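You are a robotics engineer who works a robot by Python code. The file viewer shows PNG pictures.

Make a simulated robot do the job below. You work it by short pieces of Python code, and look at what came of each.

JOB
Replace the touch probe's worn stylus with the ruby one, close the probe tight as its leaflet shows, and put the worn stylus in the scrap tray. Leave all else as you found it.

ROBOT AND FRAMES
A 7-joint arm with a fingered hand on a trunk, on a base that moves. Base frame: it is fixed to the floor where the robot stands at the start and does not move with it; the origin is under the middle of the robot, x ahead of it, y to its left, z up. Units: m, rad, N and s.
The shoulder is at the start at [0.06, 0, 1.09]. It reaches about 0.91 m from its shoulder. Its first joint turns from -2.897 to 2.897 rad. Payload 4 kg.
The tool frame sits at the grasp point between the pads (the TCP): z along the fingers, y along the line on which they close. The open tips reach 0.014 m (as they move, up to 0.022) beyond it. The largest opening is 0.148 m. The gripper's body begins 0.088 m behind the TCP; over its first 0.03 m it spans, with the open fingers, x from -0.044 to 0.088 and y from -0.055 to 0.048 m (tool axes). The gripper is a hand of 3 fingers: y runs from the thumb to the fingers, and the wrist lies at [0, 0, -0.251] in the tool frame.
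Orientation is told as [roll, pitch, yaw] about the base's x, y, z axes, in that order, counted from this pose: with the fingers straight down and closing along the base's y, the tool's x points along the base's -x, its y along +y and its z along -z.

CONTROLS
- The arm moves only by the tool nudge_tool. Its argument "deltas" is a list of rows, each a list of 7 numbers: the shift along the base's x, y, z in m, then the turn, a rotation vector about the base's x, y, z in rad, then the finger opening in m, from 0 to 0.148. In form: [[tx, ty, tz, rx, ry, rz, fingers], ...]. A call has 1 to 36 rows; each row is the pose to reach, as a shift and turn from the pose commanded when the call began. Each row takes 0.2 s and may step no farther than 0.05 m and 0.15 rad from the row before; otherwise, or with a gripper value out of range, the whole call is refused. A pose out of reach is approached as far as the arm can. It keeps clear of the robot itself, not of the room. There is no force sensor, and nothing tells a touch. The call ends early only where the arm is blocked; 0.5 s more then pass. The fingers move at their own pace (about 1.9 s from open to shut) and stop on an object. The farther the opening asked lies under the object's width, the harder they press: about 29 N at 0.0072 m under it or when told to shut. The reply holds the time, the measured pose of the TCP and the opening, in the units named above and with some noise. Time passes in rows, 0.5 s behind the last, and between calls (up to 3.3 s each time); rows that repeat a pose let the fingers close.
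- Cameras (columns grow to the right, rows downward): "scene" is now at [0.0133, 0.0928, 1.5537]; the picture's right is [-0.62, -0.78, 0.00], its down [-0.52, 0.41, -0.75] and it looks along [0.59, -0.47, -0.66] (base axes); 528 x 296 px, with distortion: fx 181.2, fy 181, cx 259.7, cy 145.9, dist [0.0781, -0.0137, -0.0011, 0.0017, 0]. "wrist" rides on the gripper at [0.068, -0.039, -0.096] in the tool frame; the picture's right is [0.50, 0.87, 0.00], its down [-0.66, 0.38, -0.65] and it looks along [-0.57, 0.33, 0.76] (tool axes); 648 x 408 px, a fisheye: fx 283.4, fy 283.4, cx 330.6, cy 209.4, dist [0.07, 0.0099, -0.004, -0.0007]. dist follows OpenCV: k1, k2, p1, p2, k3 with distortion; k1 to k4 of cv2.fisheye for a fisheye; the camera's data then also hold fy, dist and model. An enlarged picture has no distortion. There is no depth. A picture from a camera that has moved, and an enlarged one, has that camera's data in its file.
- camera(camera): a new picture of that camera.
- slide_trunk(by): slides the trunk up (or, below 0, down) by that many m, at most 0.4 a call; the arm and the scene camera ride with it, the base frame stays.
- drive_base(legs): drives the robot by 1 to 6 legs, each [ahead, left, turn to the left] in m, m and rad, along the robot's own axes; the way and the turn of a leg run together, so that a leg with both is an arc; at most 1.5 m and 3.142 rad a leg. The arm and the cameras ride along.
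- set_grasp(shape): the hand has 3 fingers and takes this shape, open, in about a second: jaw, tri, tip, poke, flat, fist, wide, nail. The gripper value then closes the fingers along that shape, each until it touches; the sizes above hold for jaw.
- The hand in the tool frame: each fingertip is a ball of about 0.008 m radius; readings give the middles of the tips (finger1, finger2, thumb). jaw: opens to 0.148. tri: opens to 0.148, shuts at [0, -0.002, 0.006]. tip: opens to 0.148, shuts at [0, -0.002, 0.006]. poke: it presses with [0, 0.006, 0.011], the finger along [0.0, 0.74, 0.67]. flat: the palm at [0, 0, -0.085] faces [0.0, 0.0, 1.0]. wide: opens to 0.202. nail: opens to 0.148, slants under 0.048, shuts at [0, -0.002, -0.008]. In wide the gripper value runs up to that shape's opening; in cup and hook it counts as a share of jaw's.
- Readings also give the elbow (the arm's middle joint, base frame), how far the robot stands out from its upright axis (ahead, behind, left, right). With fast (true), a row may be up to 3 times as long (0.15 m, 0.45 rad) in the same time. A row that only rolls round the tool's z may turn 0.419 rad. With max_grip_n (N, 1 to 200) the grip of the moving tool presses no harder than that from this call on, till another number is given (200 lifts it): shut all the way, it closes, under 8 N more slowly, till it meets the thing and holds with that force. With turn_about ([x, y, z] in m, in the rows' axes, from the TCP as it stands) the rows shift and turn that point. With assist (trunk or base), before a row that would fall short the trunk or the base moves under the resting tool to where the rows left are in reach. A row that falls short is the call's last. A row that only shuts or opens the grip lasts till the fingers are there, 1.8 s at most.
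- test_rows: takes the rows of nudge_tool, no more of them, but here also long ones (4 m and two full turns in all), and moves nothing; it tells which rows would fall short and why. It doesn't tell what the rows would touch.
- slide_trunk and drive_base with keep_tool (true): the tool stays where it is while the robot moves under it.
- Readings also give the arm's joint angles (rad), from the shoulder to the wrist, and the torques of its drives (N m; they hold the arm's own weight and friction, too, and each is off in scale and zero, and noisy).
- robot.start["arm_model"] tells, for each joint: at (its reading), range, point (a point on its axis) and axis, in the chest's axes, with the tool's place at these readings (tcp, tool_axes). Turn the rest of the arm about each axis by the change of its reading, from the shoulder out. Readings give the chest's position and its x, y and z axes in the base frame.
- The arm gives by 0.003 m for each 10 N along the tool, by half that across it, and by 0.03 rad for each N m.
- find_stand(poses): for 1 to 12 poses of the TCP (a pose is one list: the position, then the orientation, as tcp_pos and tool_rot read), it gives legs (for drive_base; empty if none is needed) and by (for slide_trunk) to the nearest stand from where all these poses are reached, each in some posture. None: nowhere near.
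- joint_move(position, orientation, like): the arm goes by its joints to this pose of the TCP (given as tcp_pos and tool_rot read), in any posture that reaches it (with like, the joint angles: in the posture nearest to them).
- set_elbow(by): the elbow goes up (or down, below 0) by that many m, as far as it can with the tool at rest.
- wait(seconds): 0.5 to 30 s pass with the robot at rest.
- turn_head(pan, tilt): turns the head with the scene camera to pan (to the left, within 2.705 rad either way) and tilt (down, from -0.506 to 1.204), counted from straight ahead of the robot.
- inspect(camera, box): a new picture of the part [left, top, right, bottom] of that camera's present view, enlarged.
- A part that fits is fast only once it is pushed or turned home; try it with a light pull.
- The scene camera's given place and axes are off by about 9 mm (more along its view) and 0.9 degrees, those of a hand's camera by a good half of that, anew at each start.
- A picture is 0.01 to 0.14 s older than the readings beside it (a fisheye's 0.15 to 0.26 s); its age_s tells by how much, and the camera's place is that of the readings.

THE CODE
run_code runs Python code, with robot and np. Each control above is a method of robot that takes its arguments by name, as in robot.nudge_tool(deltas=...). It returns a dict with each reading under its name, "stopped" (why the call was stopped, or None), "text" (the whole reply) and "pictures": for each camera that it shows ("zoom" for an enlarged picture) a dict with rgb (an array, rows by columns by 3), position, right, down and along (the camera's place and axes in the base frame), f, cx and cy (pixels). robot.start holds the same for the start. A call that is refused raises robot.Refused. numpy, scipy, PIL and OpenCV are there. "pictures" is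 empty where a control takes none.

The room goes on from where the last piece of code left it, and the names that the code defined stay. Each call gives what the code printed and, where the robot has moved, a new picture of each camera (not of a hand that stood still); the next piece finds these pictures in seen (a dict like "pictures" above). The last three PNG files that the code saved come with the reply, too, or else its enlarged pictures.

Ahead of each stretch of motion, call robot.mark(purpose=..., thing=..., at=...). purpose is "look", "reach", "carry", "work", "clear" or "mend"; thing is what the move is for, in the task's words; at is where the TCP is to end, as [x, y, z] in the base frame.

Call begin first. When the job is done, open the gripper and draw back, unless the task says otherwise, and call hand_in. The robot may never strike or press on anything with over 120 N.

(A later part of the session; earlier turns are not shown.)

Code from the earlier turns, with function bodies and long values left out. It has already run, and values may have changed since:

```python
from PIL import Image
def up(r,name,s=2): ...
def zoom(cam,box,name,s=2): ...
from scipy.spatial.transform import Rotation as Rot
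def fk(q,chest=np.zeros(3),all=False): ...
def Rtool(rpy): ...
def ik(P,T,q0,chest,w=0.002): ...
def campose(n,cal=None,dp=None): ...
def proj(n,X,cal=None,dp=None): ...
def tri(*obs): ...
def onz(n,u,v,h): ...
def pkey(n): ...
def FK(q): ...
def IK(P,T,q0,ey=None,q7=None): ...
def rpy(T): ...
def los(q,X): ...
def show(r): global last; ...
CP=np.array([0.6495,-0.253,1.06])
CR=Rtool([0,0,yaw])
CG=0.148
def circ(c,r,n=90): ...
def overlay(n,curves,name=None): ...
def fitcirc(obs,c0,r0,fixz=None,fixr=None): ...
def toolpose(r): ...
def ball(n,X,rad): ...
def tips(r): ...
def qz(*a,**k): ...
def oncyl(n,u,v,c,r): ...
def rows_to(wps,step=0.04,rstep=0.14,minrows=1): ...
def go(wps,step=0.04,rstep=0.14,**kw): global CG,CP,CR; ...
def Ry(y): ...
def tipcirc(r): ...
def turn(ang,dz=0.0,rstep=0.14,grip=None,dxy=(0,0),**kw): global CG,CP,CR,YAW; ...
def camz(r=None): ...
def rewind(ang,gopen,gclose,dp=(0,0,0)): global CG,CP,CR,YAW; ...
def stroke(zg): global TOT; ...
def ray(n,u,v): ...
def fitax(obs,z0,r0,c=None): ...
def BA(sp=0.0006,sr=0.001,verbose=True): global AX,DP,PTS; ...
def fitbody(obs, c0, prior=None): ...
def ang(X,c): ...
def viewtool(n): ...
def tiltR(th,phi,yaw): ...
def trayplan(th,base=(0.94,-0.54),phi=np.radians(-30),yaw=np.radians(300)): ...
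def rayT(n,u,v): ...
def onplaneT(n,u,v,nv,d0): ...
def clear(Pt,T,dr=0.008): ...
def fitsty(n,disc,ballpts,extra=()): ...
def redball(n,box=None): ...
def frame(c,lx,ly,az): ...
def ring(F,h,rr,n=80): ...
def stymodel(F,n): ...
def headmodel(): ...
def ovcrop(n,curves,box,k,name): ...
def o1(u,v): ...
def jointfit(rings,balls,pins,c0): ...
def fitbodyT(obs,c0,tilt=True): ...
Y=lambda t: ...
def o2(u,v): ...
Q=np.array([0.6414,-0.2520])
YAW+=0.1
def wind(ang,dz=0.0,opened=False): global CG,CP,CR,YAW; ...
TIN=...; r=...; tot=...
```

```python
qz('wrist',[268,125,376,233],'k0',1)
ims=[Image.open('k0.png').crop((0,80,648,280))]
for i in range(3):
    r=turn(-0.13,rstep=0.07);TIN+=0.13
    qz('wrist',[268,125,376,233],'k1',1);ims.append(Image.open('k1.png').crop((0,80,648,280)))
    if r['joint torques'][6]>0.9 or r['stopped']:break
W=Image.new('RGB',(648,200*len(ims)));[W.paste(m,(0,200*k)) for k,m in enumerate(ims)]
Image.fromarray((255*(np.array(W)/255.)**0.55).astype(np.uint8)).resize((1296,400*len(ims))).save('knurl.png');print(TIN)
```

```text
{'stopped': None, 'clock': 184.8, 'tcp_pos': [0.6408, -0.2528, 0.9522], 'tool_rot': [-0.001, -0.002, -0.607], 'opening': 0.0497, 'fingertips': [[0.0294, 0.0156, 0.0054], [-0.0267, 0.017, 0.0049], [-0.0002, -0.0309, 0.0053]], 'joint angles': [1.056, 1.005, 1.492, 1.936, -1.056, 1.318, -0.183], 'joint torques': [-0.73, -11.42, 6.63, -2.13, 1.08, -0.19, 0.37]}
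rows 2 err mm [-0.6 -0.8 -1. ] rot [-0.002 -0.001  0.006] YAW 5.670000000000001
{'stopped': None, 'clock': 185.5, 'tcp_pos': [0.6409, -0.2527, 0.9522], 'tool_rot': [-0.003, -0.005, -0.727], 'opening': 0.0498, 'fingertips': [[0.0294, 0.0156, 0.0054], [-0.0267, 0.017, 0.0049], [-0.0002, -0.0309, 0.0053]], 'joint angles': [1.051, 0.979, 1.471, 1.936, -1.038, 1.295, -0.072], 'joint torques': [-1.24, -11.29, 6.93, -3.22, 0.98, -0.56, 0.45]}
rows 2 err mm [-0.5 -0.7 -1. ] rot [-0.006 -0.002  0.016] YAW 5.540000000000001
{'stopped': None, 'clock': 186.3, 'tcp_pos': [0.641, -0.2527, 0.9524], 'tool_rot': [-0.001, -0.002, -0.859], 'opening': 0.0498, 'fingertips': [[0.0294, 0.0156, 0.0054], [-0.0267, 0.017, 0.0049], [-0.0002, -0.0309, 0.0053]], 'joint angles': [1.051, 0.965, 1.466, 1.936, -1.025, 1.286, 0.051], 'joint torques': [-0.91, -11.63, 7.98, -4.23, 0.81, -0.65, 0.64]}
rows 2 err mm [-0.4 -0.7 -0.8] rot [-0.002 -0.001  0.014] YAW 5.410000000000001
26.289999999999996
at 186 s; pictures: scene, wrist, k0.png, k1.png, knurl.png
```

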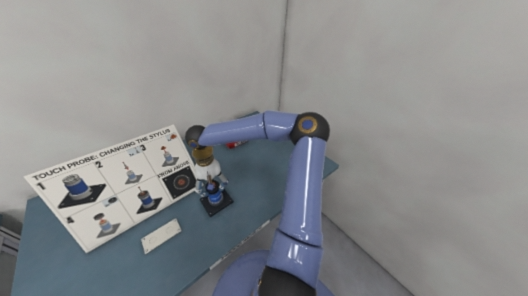

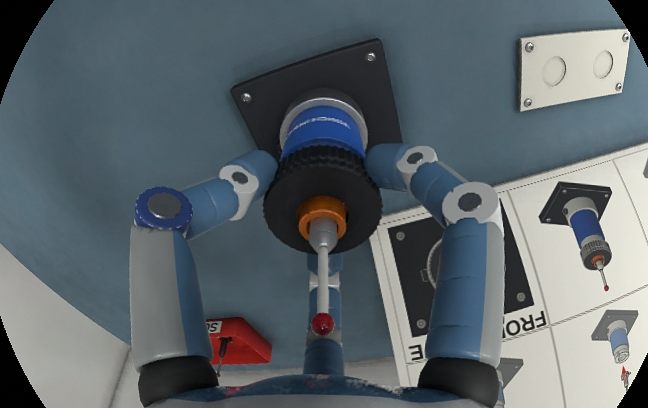

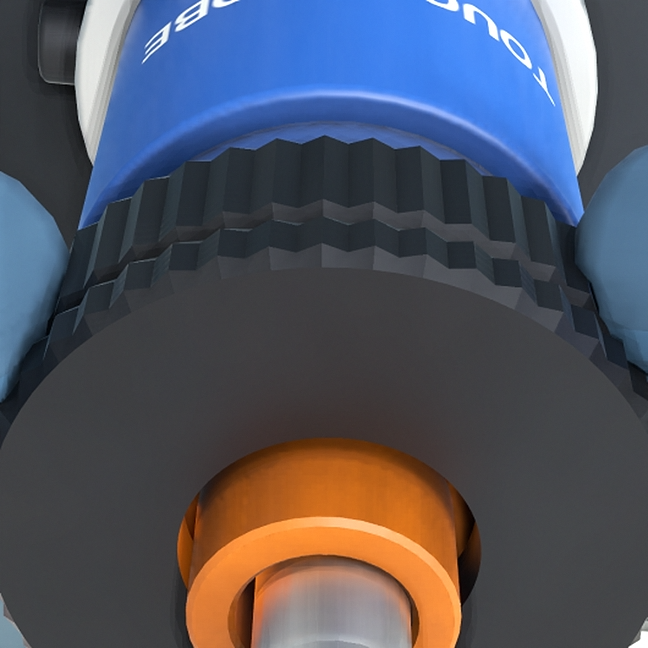

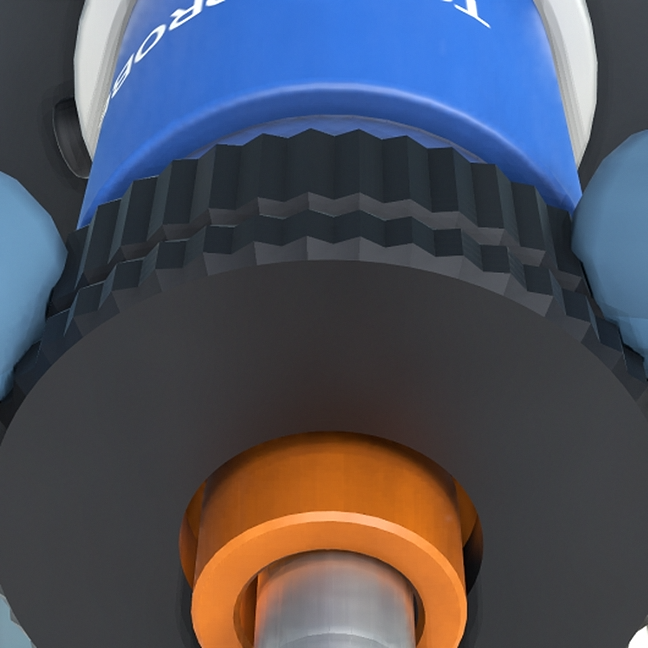

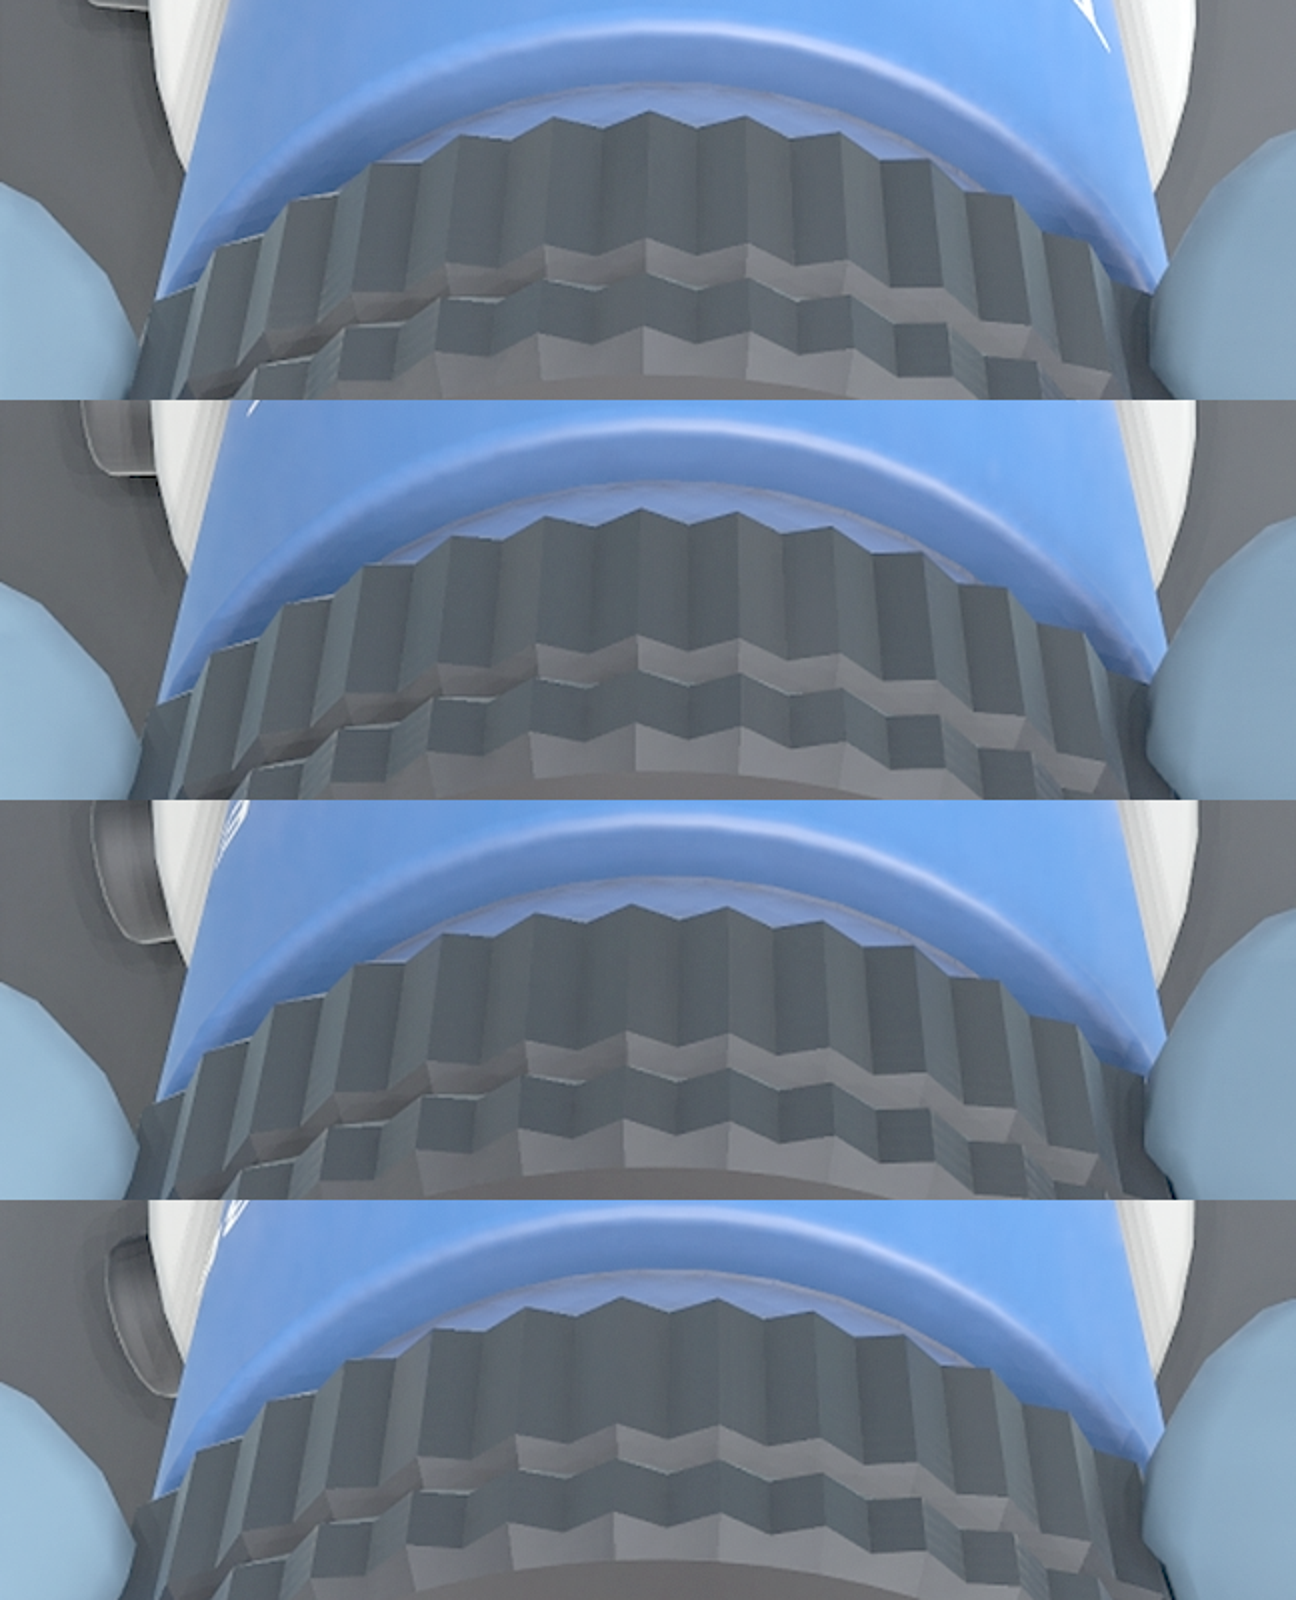

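```python
print(CP,YAW,TIN,CG)
robot.mark(purpose='work',thing='touch probe cap',at=[float(x) for x in CP])
qz('wrist',[268,125,376,233],'k0',1)
for i in range(2):
    r=turn(-0.13,rstep=0.07); TIN+=0.13
    print(TIN, r['stopped'], r['tcp_pos'] if 'tcp_pos' in r else None, r['tool_rot'] if 'tool_rot' in r else None, r['joint torques'])
    qz('wrist',[268,125,376,233],'k%d'%(i+1),1)
    if abs(r['joint torques'][6])>1.1: break
```

```text
[ 0.6414 -0.252   0.9532] 5.410000000000001 26.289999999999996 0.0
{'stopped': None, 'clock': 187.2, 'tcp_pos': [0.6409, -0.2529, 0.9524], 'tool_rot': [-0.004, -0.003, -0.977], 'opening': 0.0497, 'fingertips': [[0.0285, 0.014, 0.0051], [-0.0267, 0.017, 0.0049], [-0.0002, -0.0309, 0.0053]], 'joint angles': [1.047, 0.942, 1.445, 1.932, -1.004, 1.267, 0.154], 'joint torques': [0.37, -11.74, 7.1, -4.78, 0.29, -0.34, 0.74]}
rows 2 err mm [-0.5 -0.9 -0.8] rot [-0.005  0.002  0.026] YAW 5.280000000000001
26.419999999999995 None [0.6409, -0.2529, 0.9524] [-0.004, -0.003, -0.977] [0.37, -11.74, 7.1, -4.78, 0.29, -0.34, 0.74]
{'stopped': None, 'clock': 187.9, 'tcp_pos': [0.6409, -0.2529, 0.9524], 'tool_rot': [-0.001, 0.0, -1.103], 'opening': 0.0497, 'fingertips': [[0.0301, 0.0135, 0.0052], [-0.0251, 0.0172, 0.0044], [-0.0002, -0.0309, 0.0053]], 'joint angles': [1.044, 0.918, 1.424, 1.932, -0.981, 1.243, 0.262], 'joint torques': [-0.9, -12.02, 7.27, -5.67, 0.61, -0.97, 0.98]}
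rows 2 err mm [-0.5 -0.9 -0.8] rot [-0.     0.001  0.03 ] YAW 5.150000000000001
26.549999999999994 None [0.6409, -0.2529, 0.9524] [-0.001, 0.0, -1.103] [-0.9, -12.02, 7.27, -5.67, 0.61, -0.97, 0.98]
at 188 s; pictures: scene, wrist, k0.png, k1.png, k2.png
```

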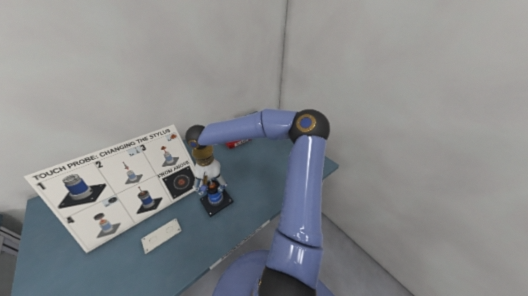

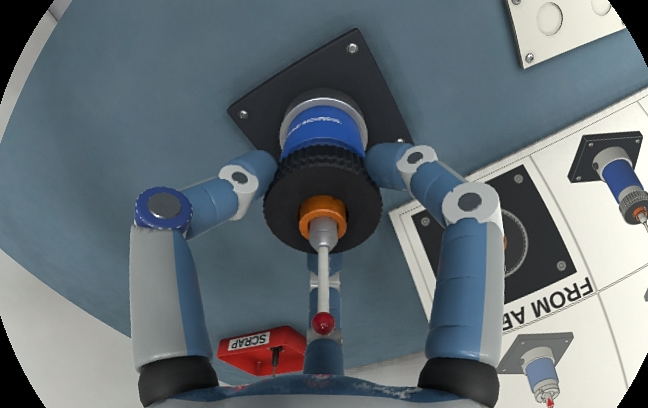

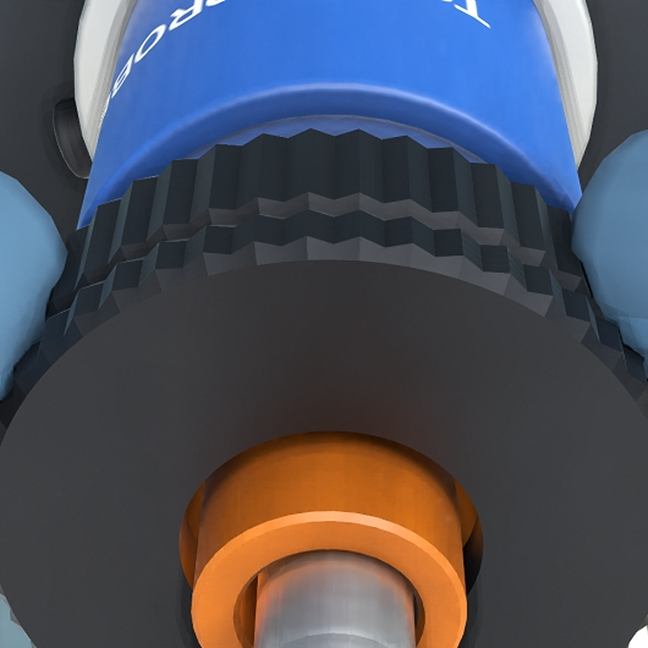

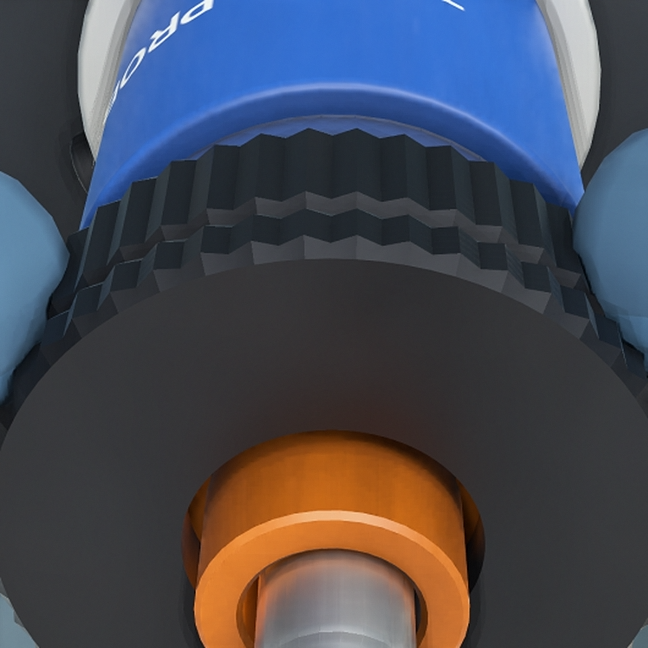

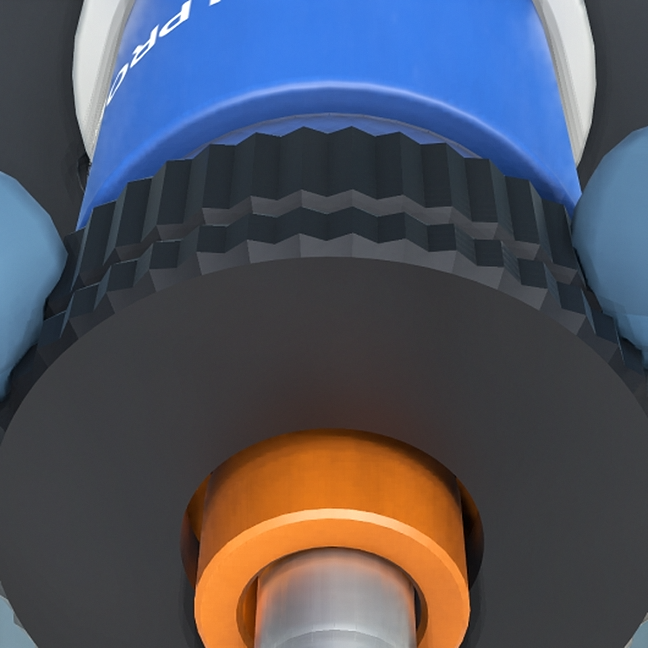

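```python
qz('scene',[20,115,200,260],'leaf',2)
r=turn(-0.07,rstep=0.07); TIN+=0.07
print(TIN,r['joint torques'])
qz('wrist',[268,125,376,233],'k3',1)
```

```text
{'stopped': None, 'clock': 188.6, 'tcp_pos': [0.6407, -0.2529, 0.9524], 'tool_rot': [-0.001, 0.0, -1.17], 'opening': 0.0498, 'fingertips': [[0.0292, 0.0134, 0.0046], [-0.0272, 0.0174, 0.0048], [-0.0002, -0.0309, 0.0053]], 'joint angles': [1.042, 0.904, 1.412, 1.934, -0.967, 1.232, 0.319], 'joint torques': [-1.14, -12.24, 7.29, -4.98, 1.05, -0.86, 1.07]}
rows 1 err mm [-0.7 -0.9 -0.8] rot [-0.     0.001  0.033] YAW 5.080000000000001
26.619999999999994 [-1.14, -12.24, 7.29, -4.98, 1.05, -0.86, 1.07]
at 189 s; pictures: scene, wrist, leaf.png, k3.png
```

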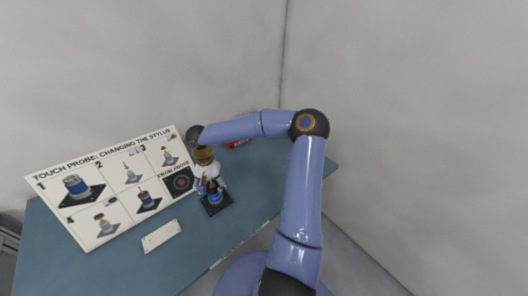

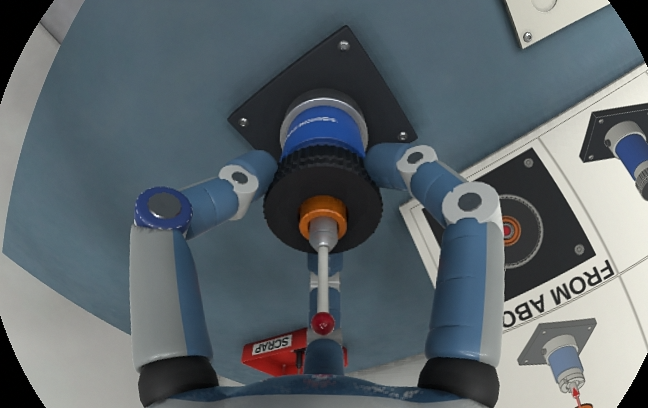

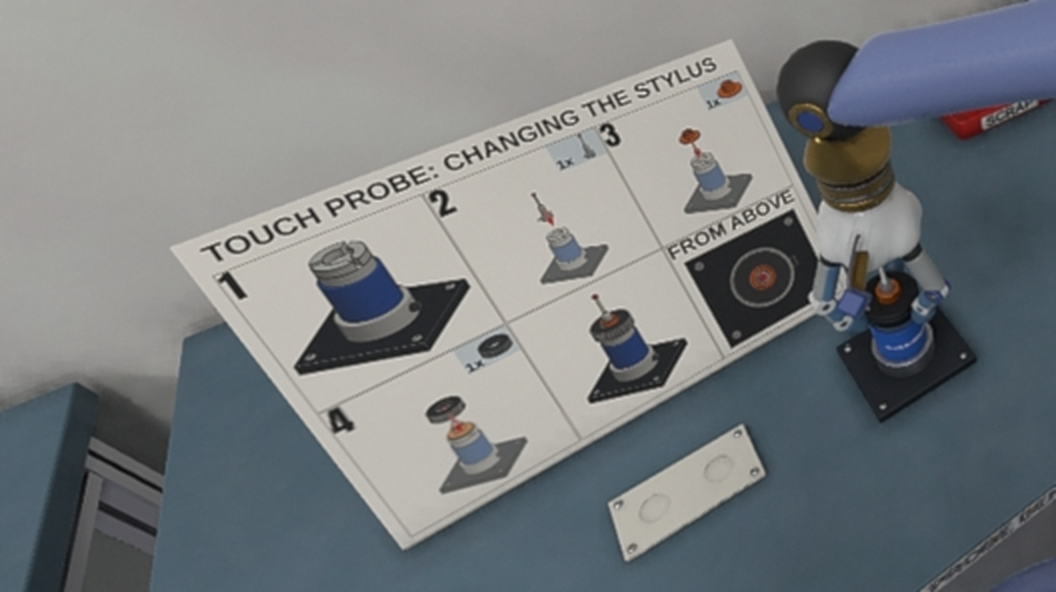

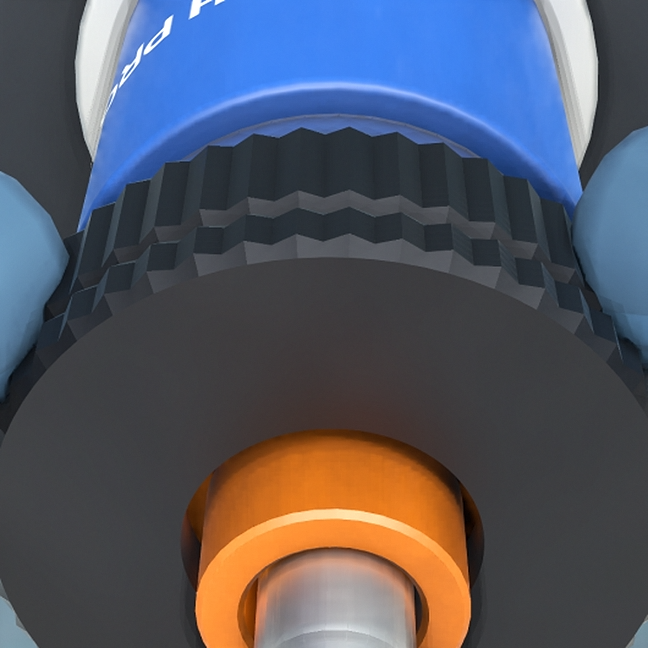

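```python
r=turn(-0.16,rstep=0.08); TIN+=0.16
print(TIN,r['joint torques'])
qz('wrist',[268,125,376,233],'k4',1)
```

```text
{'stopped': None, 'clock': 189.5, 'tcp_pos': [0.6415, -0.253, 0.9534], 'tool_rot': [-0.003, -0.002, -1.325], 'opening': 0.0497, 'fingertips': [[0.0296, 0.0143, 0.0049], [-0.0264, 0.0177, 0.0053], [0.0002, -0.0311, 0.0055]], 'joint angles': [1.035, 0.883, 1.393, 1.934, -0.949, 1.213, 0.463], 'joint torques': [-0.73, -11.08, 5.97, -4.76, 1.04, -0.69, 1.29]}
rows 2 err mm [ 0.1 -1.   0.2] rot [-0.003  0.002  0.038] YAW 4.920000000000001
26.779999999999994 [-0.73, -11.08, 5.97, -4.76, 1.04, -0.69, 1.29]
at 189 s; pictures: scene, wrist, k4.png
```

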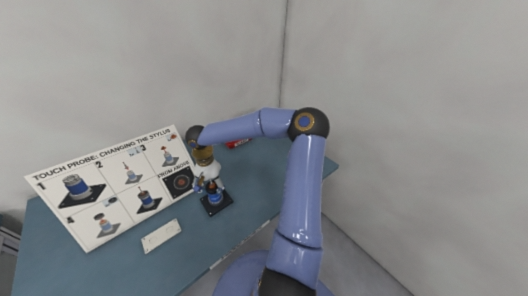

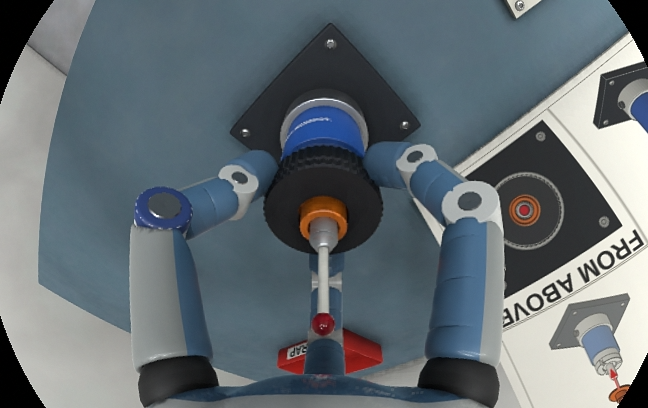

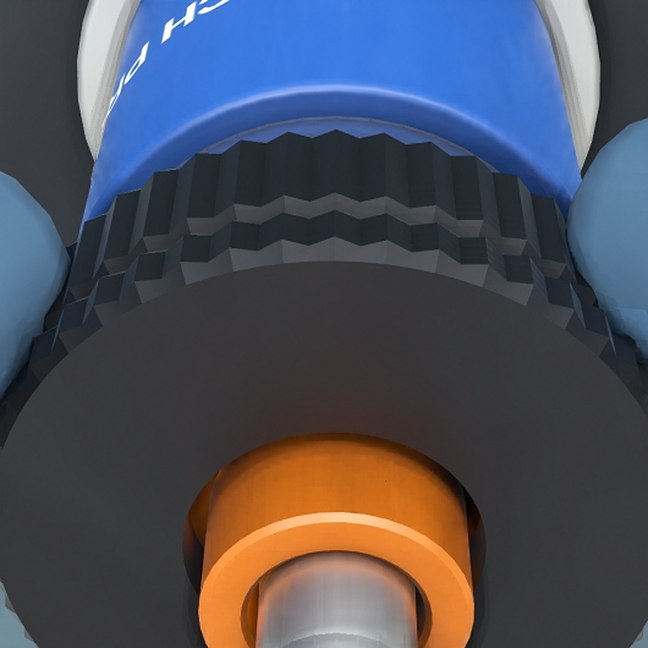

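```python
r=turn(-0.07,rstep=0.07); TIN+=0.07
print(TIN,r['joint torques'])
qz('wrist',[268,125,376,233],'k5',1)
```

```text
{'stopped': None, 'clock': 190.1, 'tcp_pos': [0.6416, -0.2488, 0.9529], 'tool_rot': [-0.003, -0.001, -1.4], 'opening': 0.0495, 'fingertips': [[0.0271, 0.0119, 0.0038], [-0.0291, 0.0203, 0.0052], [0.0, -0.0316, 0.0051]], 'joint angles': [1.026, 0.866, 1.379, 1.936, -0.934, 1.199, 0.534], 'joint torques': [2.62, -12.62, 3.69, -6.05, -0.59, 0.47, 1.07]}
rows 1 err mm [ 0.2  3.2 -0.3] rot [-0.001  0.003  0.033] YAW 4.8500000000000005
26.849999999999994 [2.62, -12.62, 3.69, -6.05, -0.59, 0.47, 1.07]
at 190 s; pictures: scene, wrist, k5.png
```

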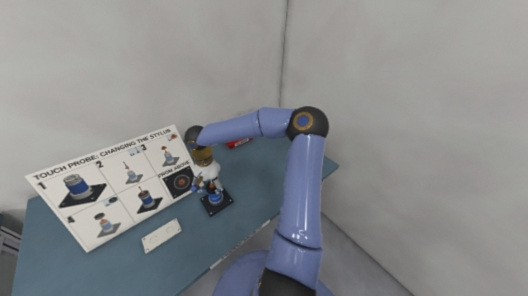

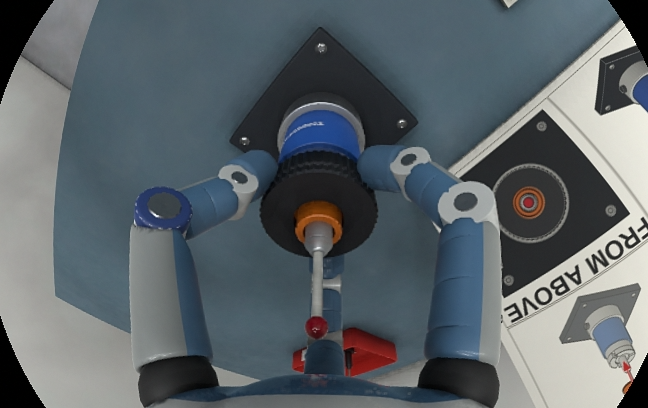

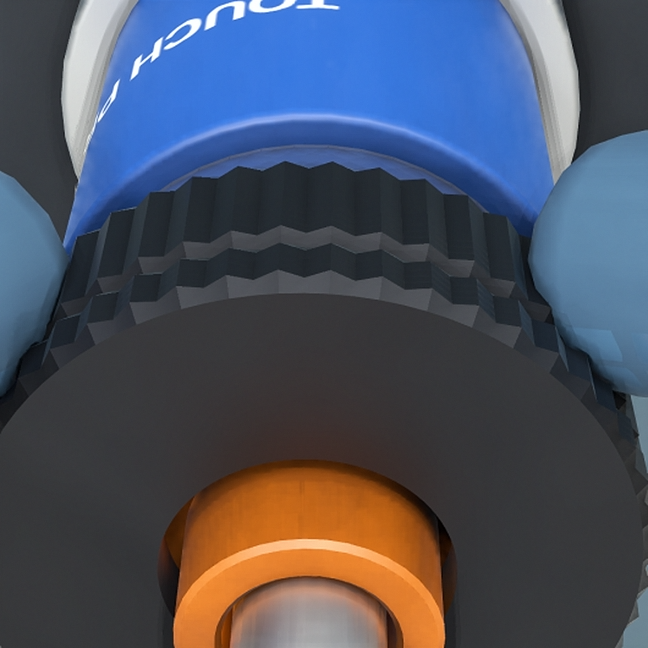

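```python
end=np.array([0.57,-0.33,1.13])
d=end-CP
rows=[[0,0,0,0,0,0,0.078],[0,0,0.02,0,0,0,0.082],[0,0,0.055,0,0,0,0.088],[0,0,0.095,0,0,0,0.094],[d[0]*0.2,d[1]*0.2,0.13,0,0,0,0.10],[d[0]*0.5,d[1]*0.5,0.155,0,0,0,0.105],[d[0]*0.8,d[1]*0.8,0.17,0,0,0,0.11],[d[0],d[1],d[2],0,0,0,0.11]]
t=robot.test_rows(deltas=rows); print(t['text'])
```

```text
every row is in reach
fingertips at the last pose, as now bent (base frame): [[0.578, -0.302, 1.126], [0.594, -0.356, 1.125], [0.539, -0.334, 1.125]]
at 190 s; pictures: scene, wrist
```

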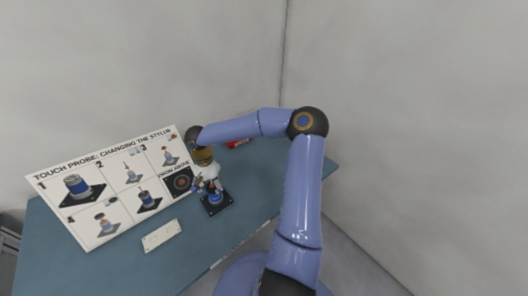

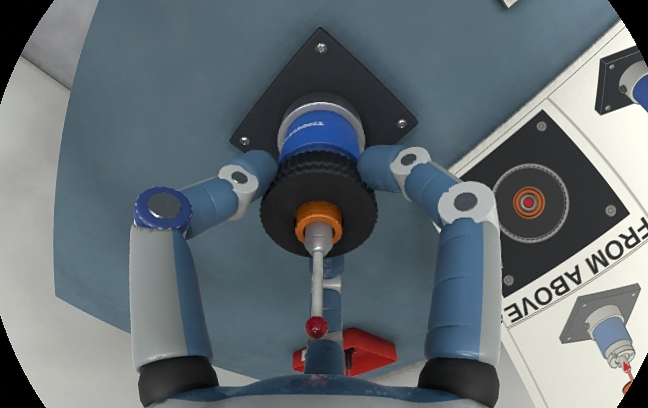

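```python
robot.mark(purpose='clear',thing='touch probe cap',at=[float(x) for x in end])
r=robot.nudge_tool(deltas=rows); show(r); CP=end.copy(); CG=0.11
qz('scene',[170,166,258,216],'probe',2)
qz('scene',[190,112,278,162],'tray',2)
```

```text
{'stopped': None, 'clock': 193.8, 'tcp_pos': [0.5681, -0.3311, 1.1298], 'tool_rot': [-0.003, 0.0, -1.432], 'opening': 0.105, 'fingertips': [[0.0551, 0.0307, 0.0056], [-0.0547, 0.0324, 0.0057], [-0.0001, -0.0631, 0.0061]], 'joint angles': [1.538, 0.733, 1.871, 1.808, -0.693, 1.59, 0.269], 'joint torques': [-0.3, -7.71, 4.83, -5.55, 0.0, 0.02, -0.07]}
at 194 s; pictures: scene, wrist, probe.png, tray.png
```

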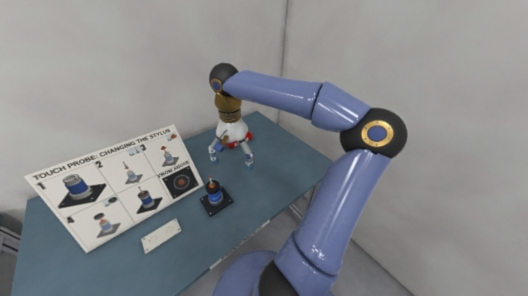

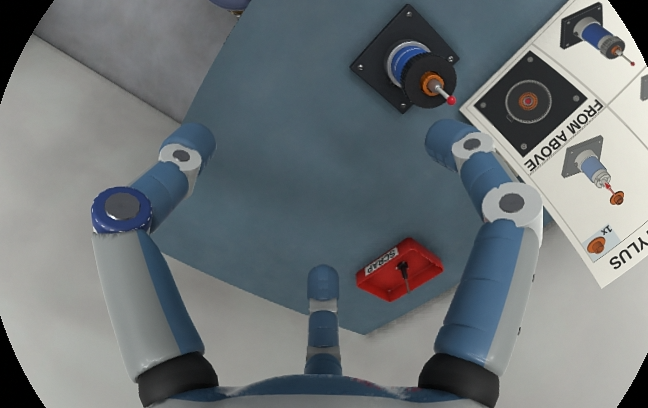

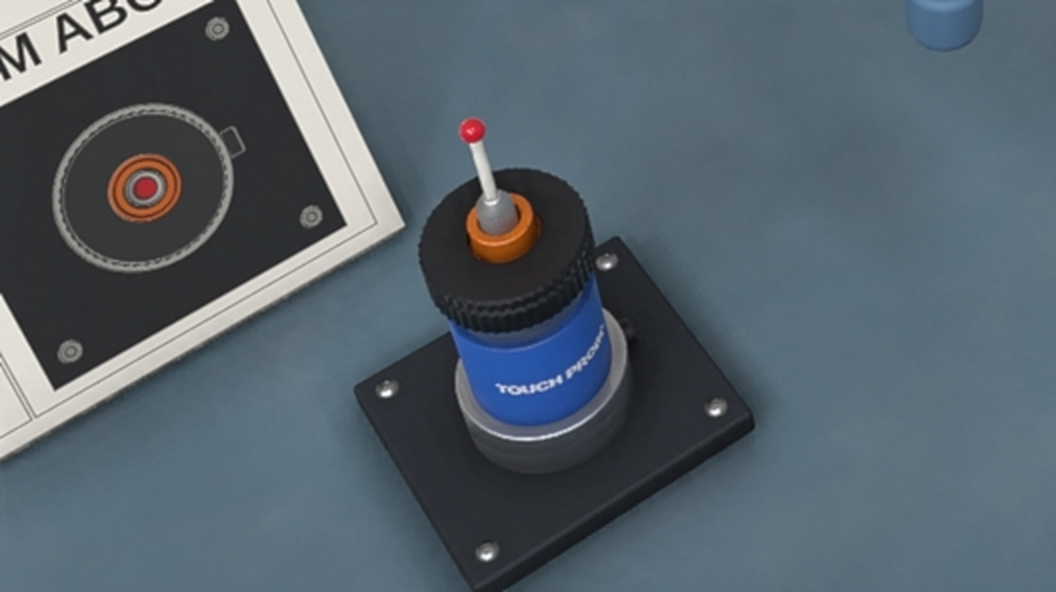

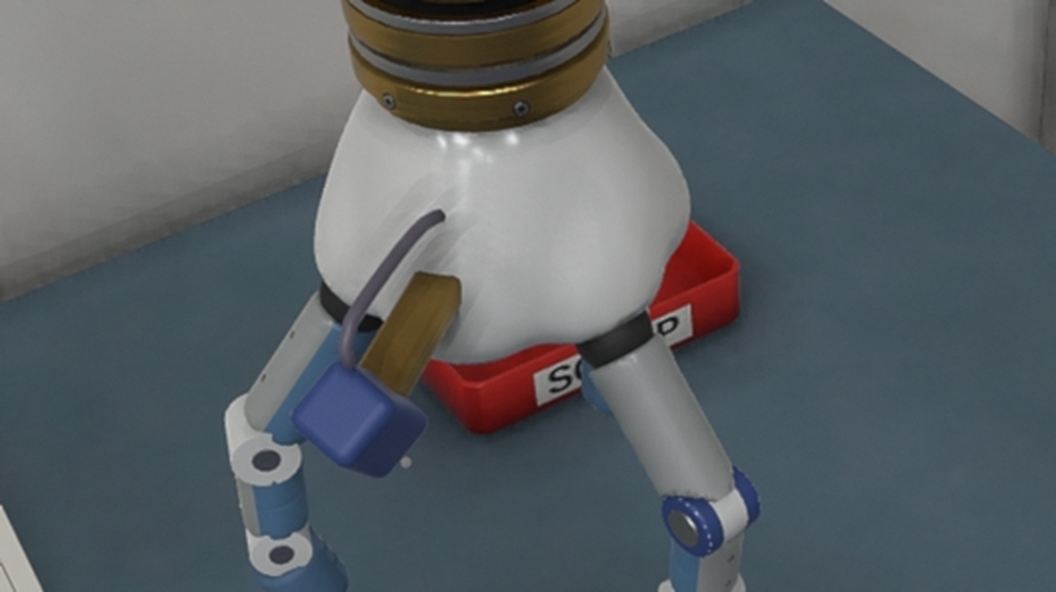

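```python
qz('wrist',[345,220,455,320],'trayw',1)
qz('wrist',[345,0,475,125],'probew',1)
qz('wrist',[250,130,470,340],'benchw',1)
```

```text
at 194 s; pictures: trayw.png, probew.png, benchw.png
```

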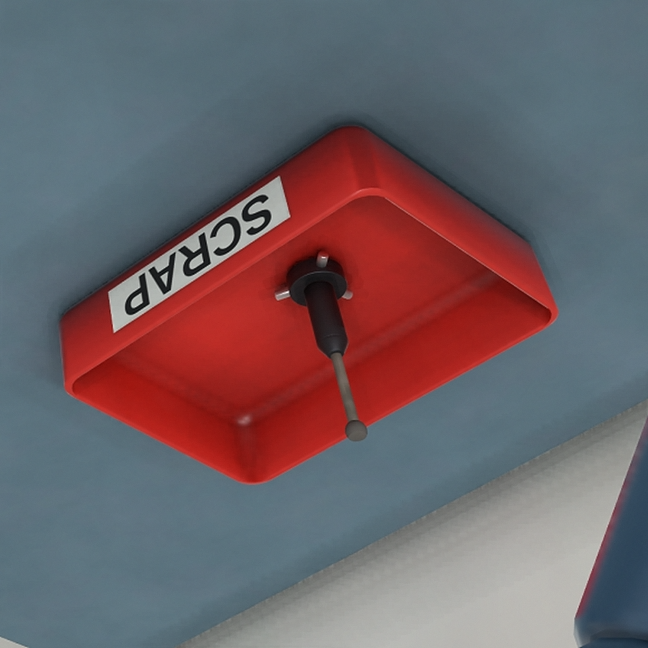

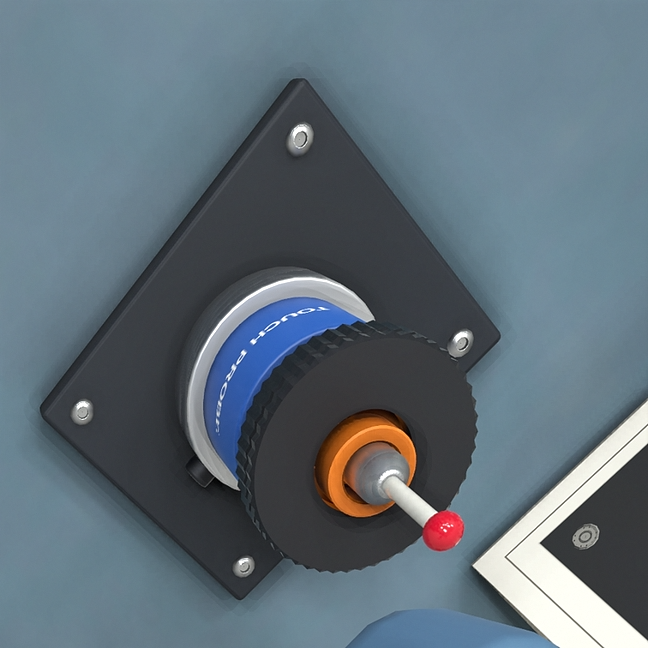

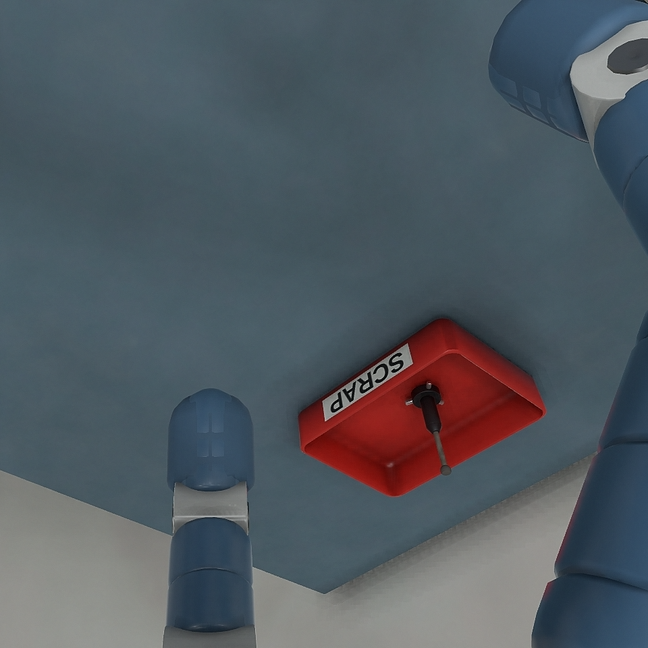

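Request:
hand_in()

```text
Handed in.
```

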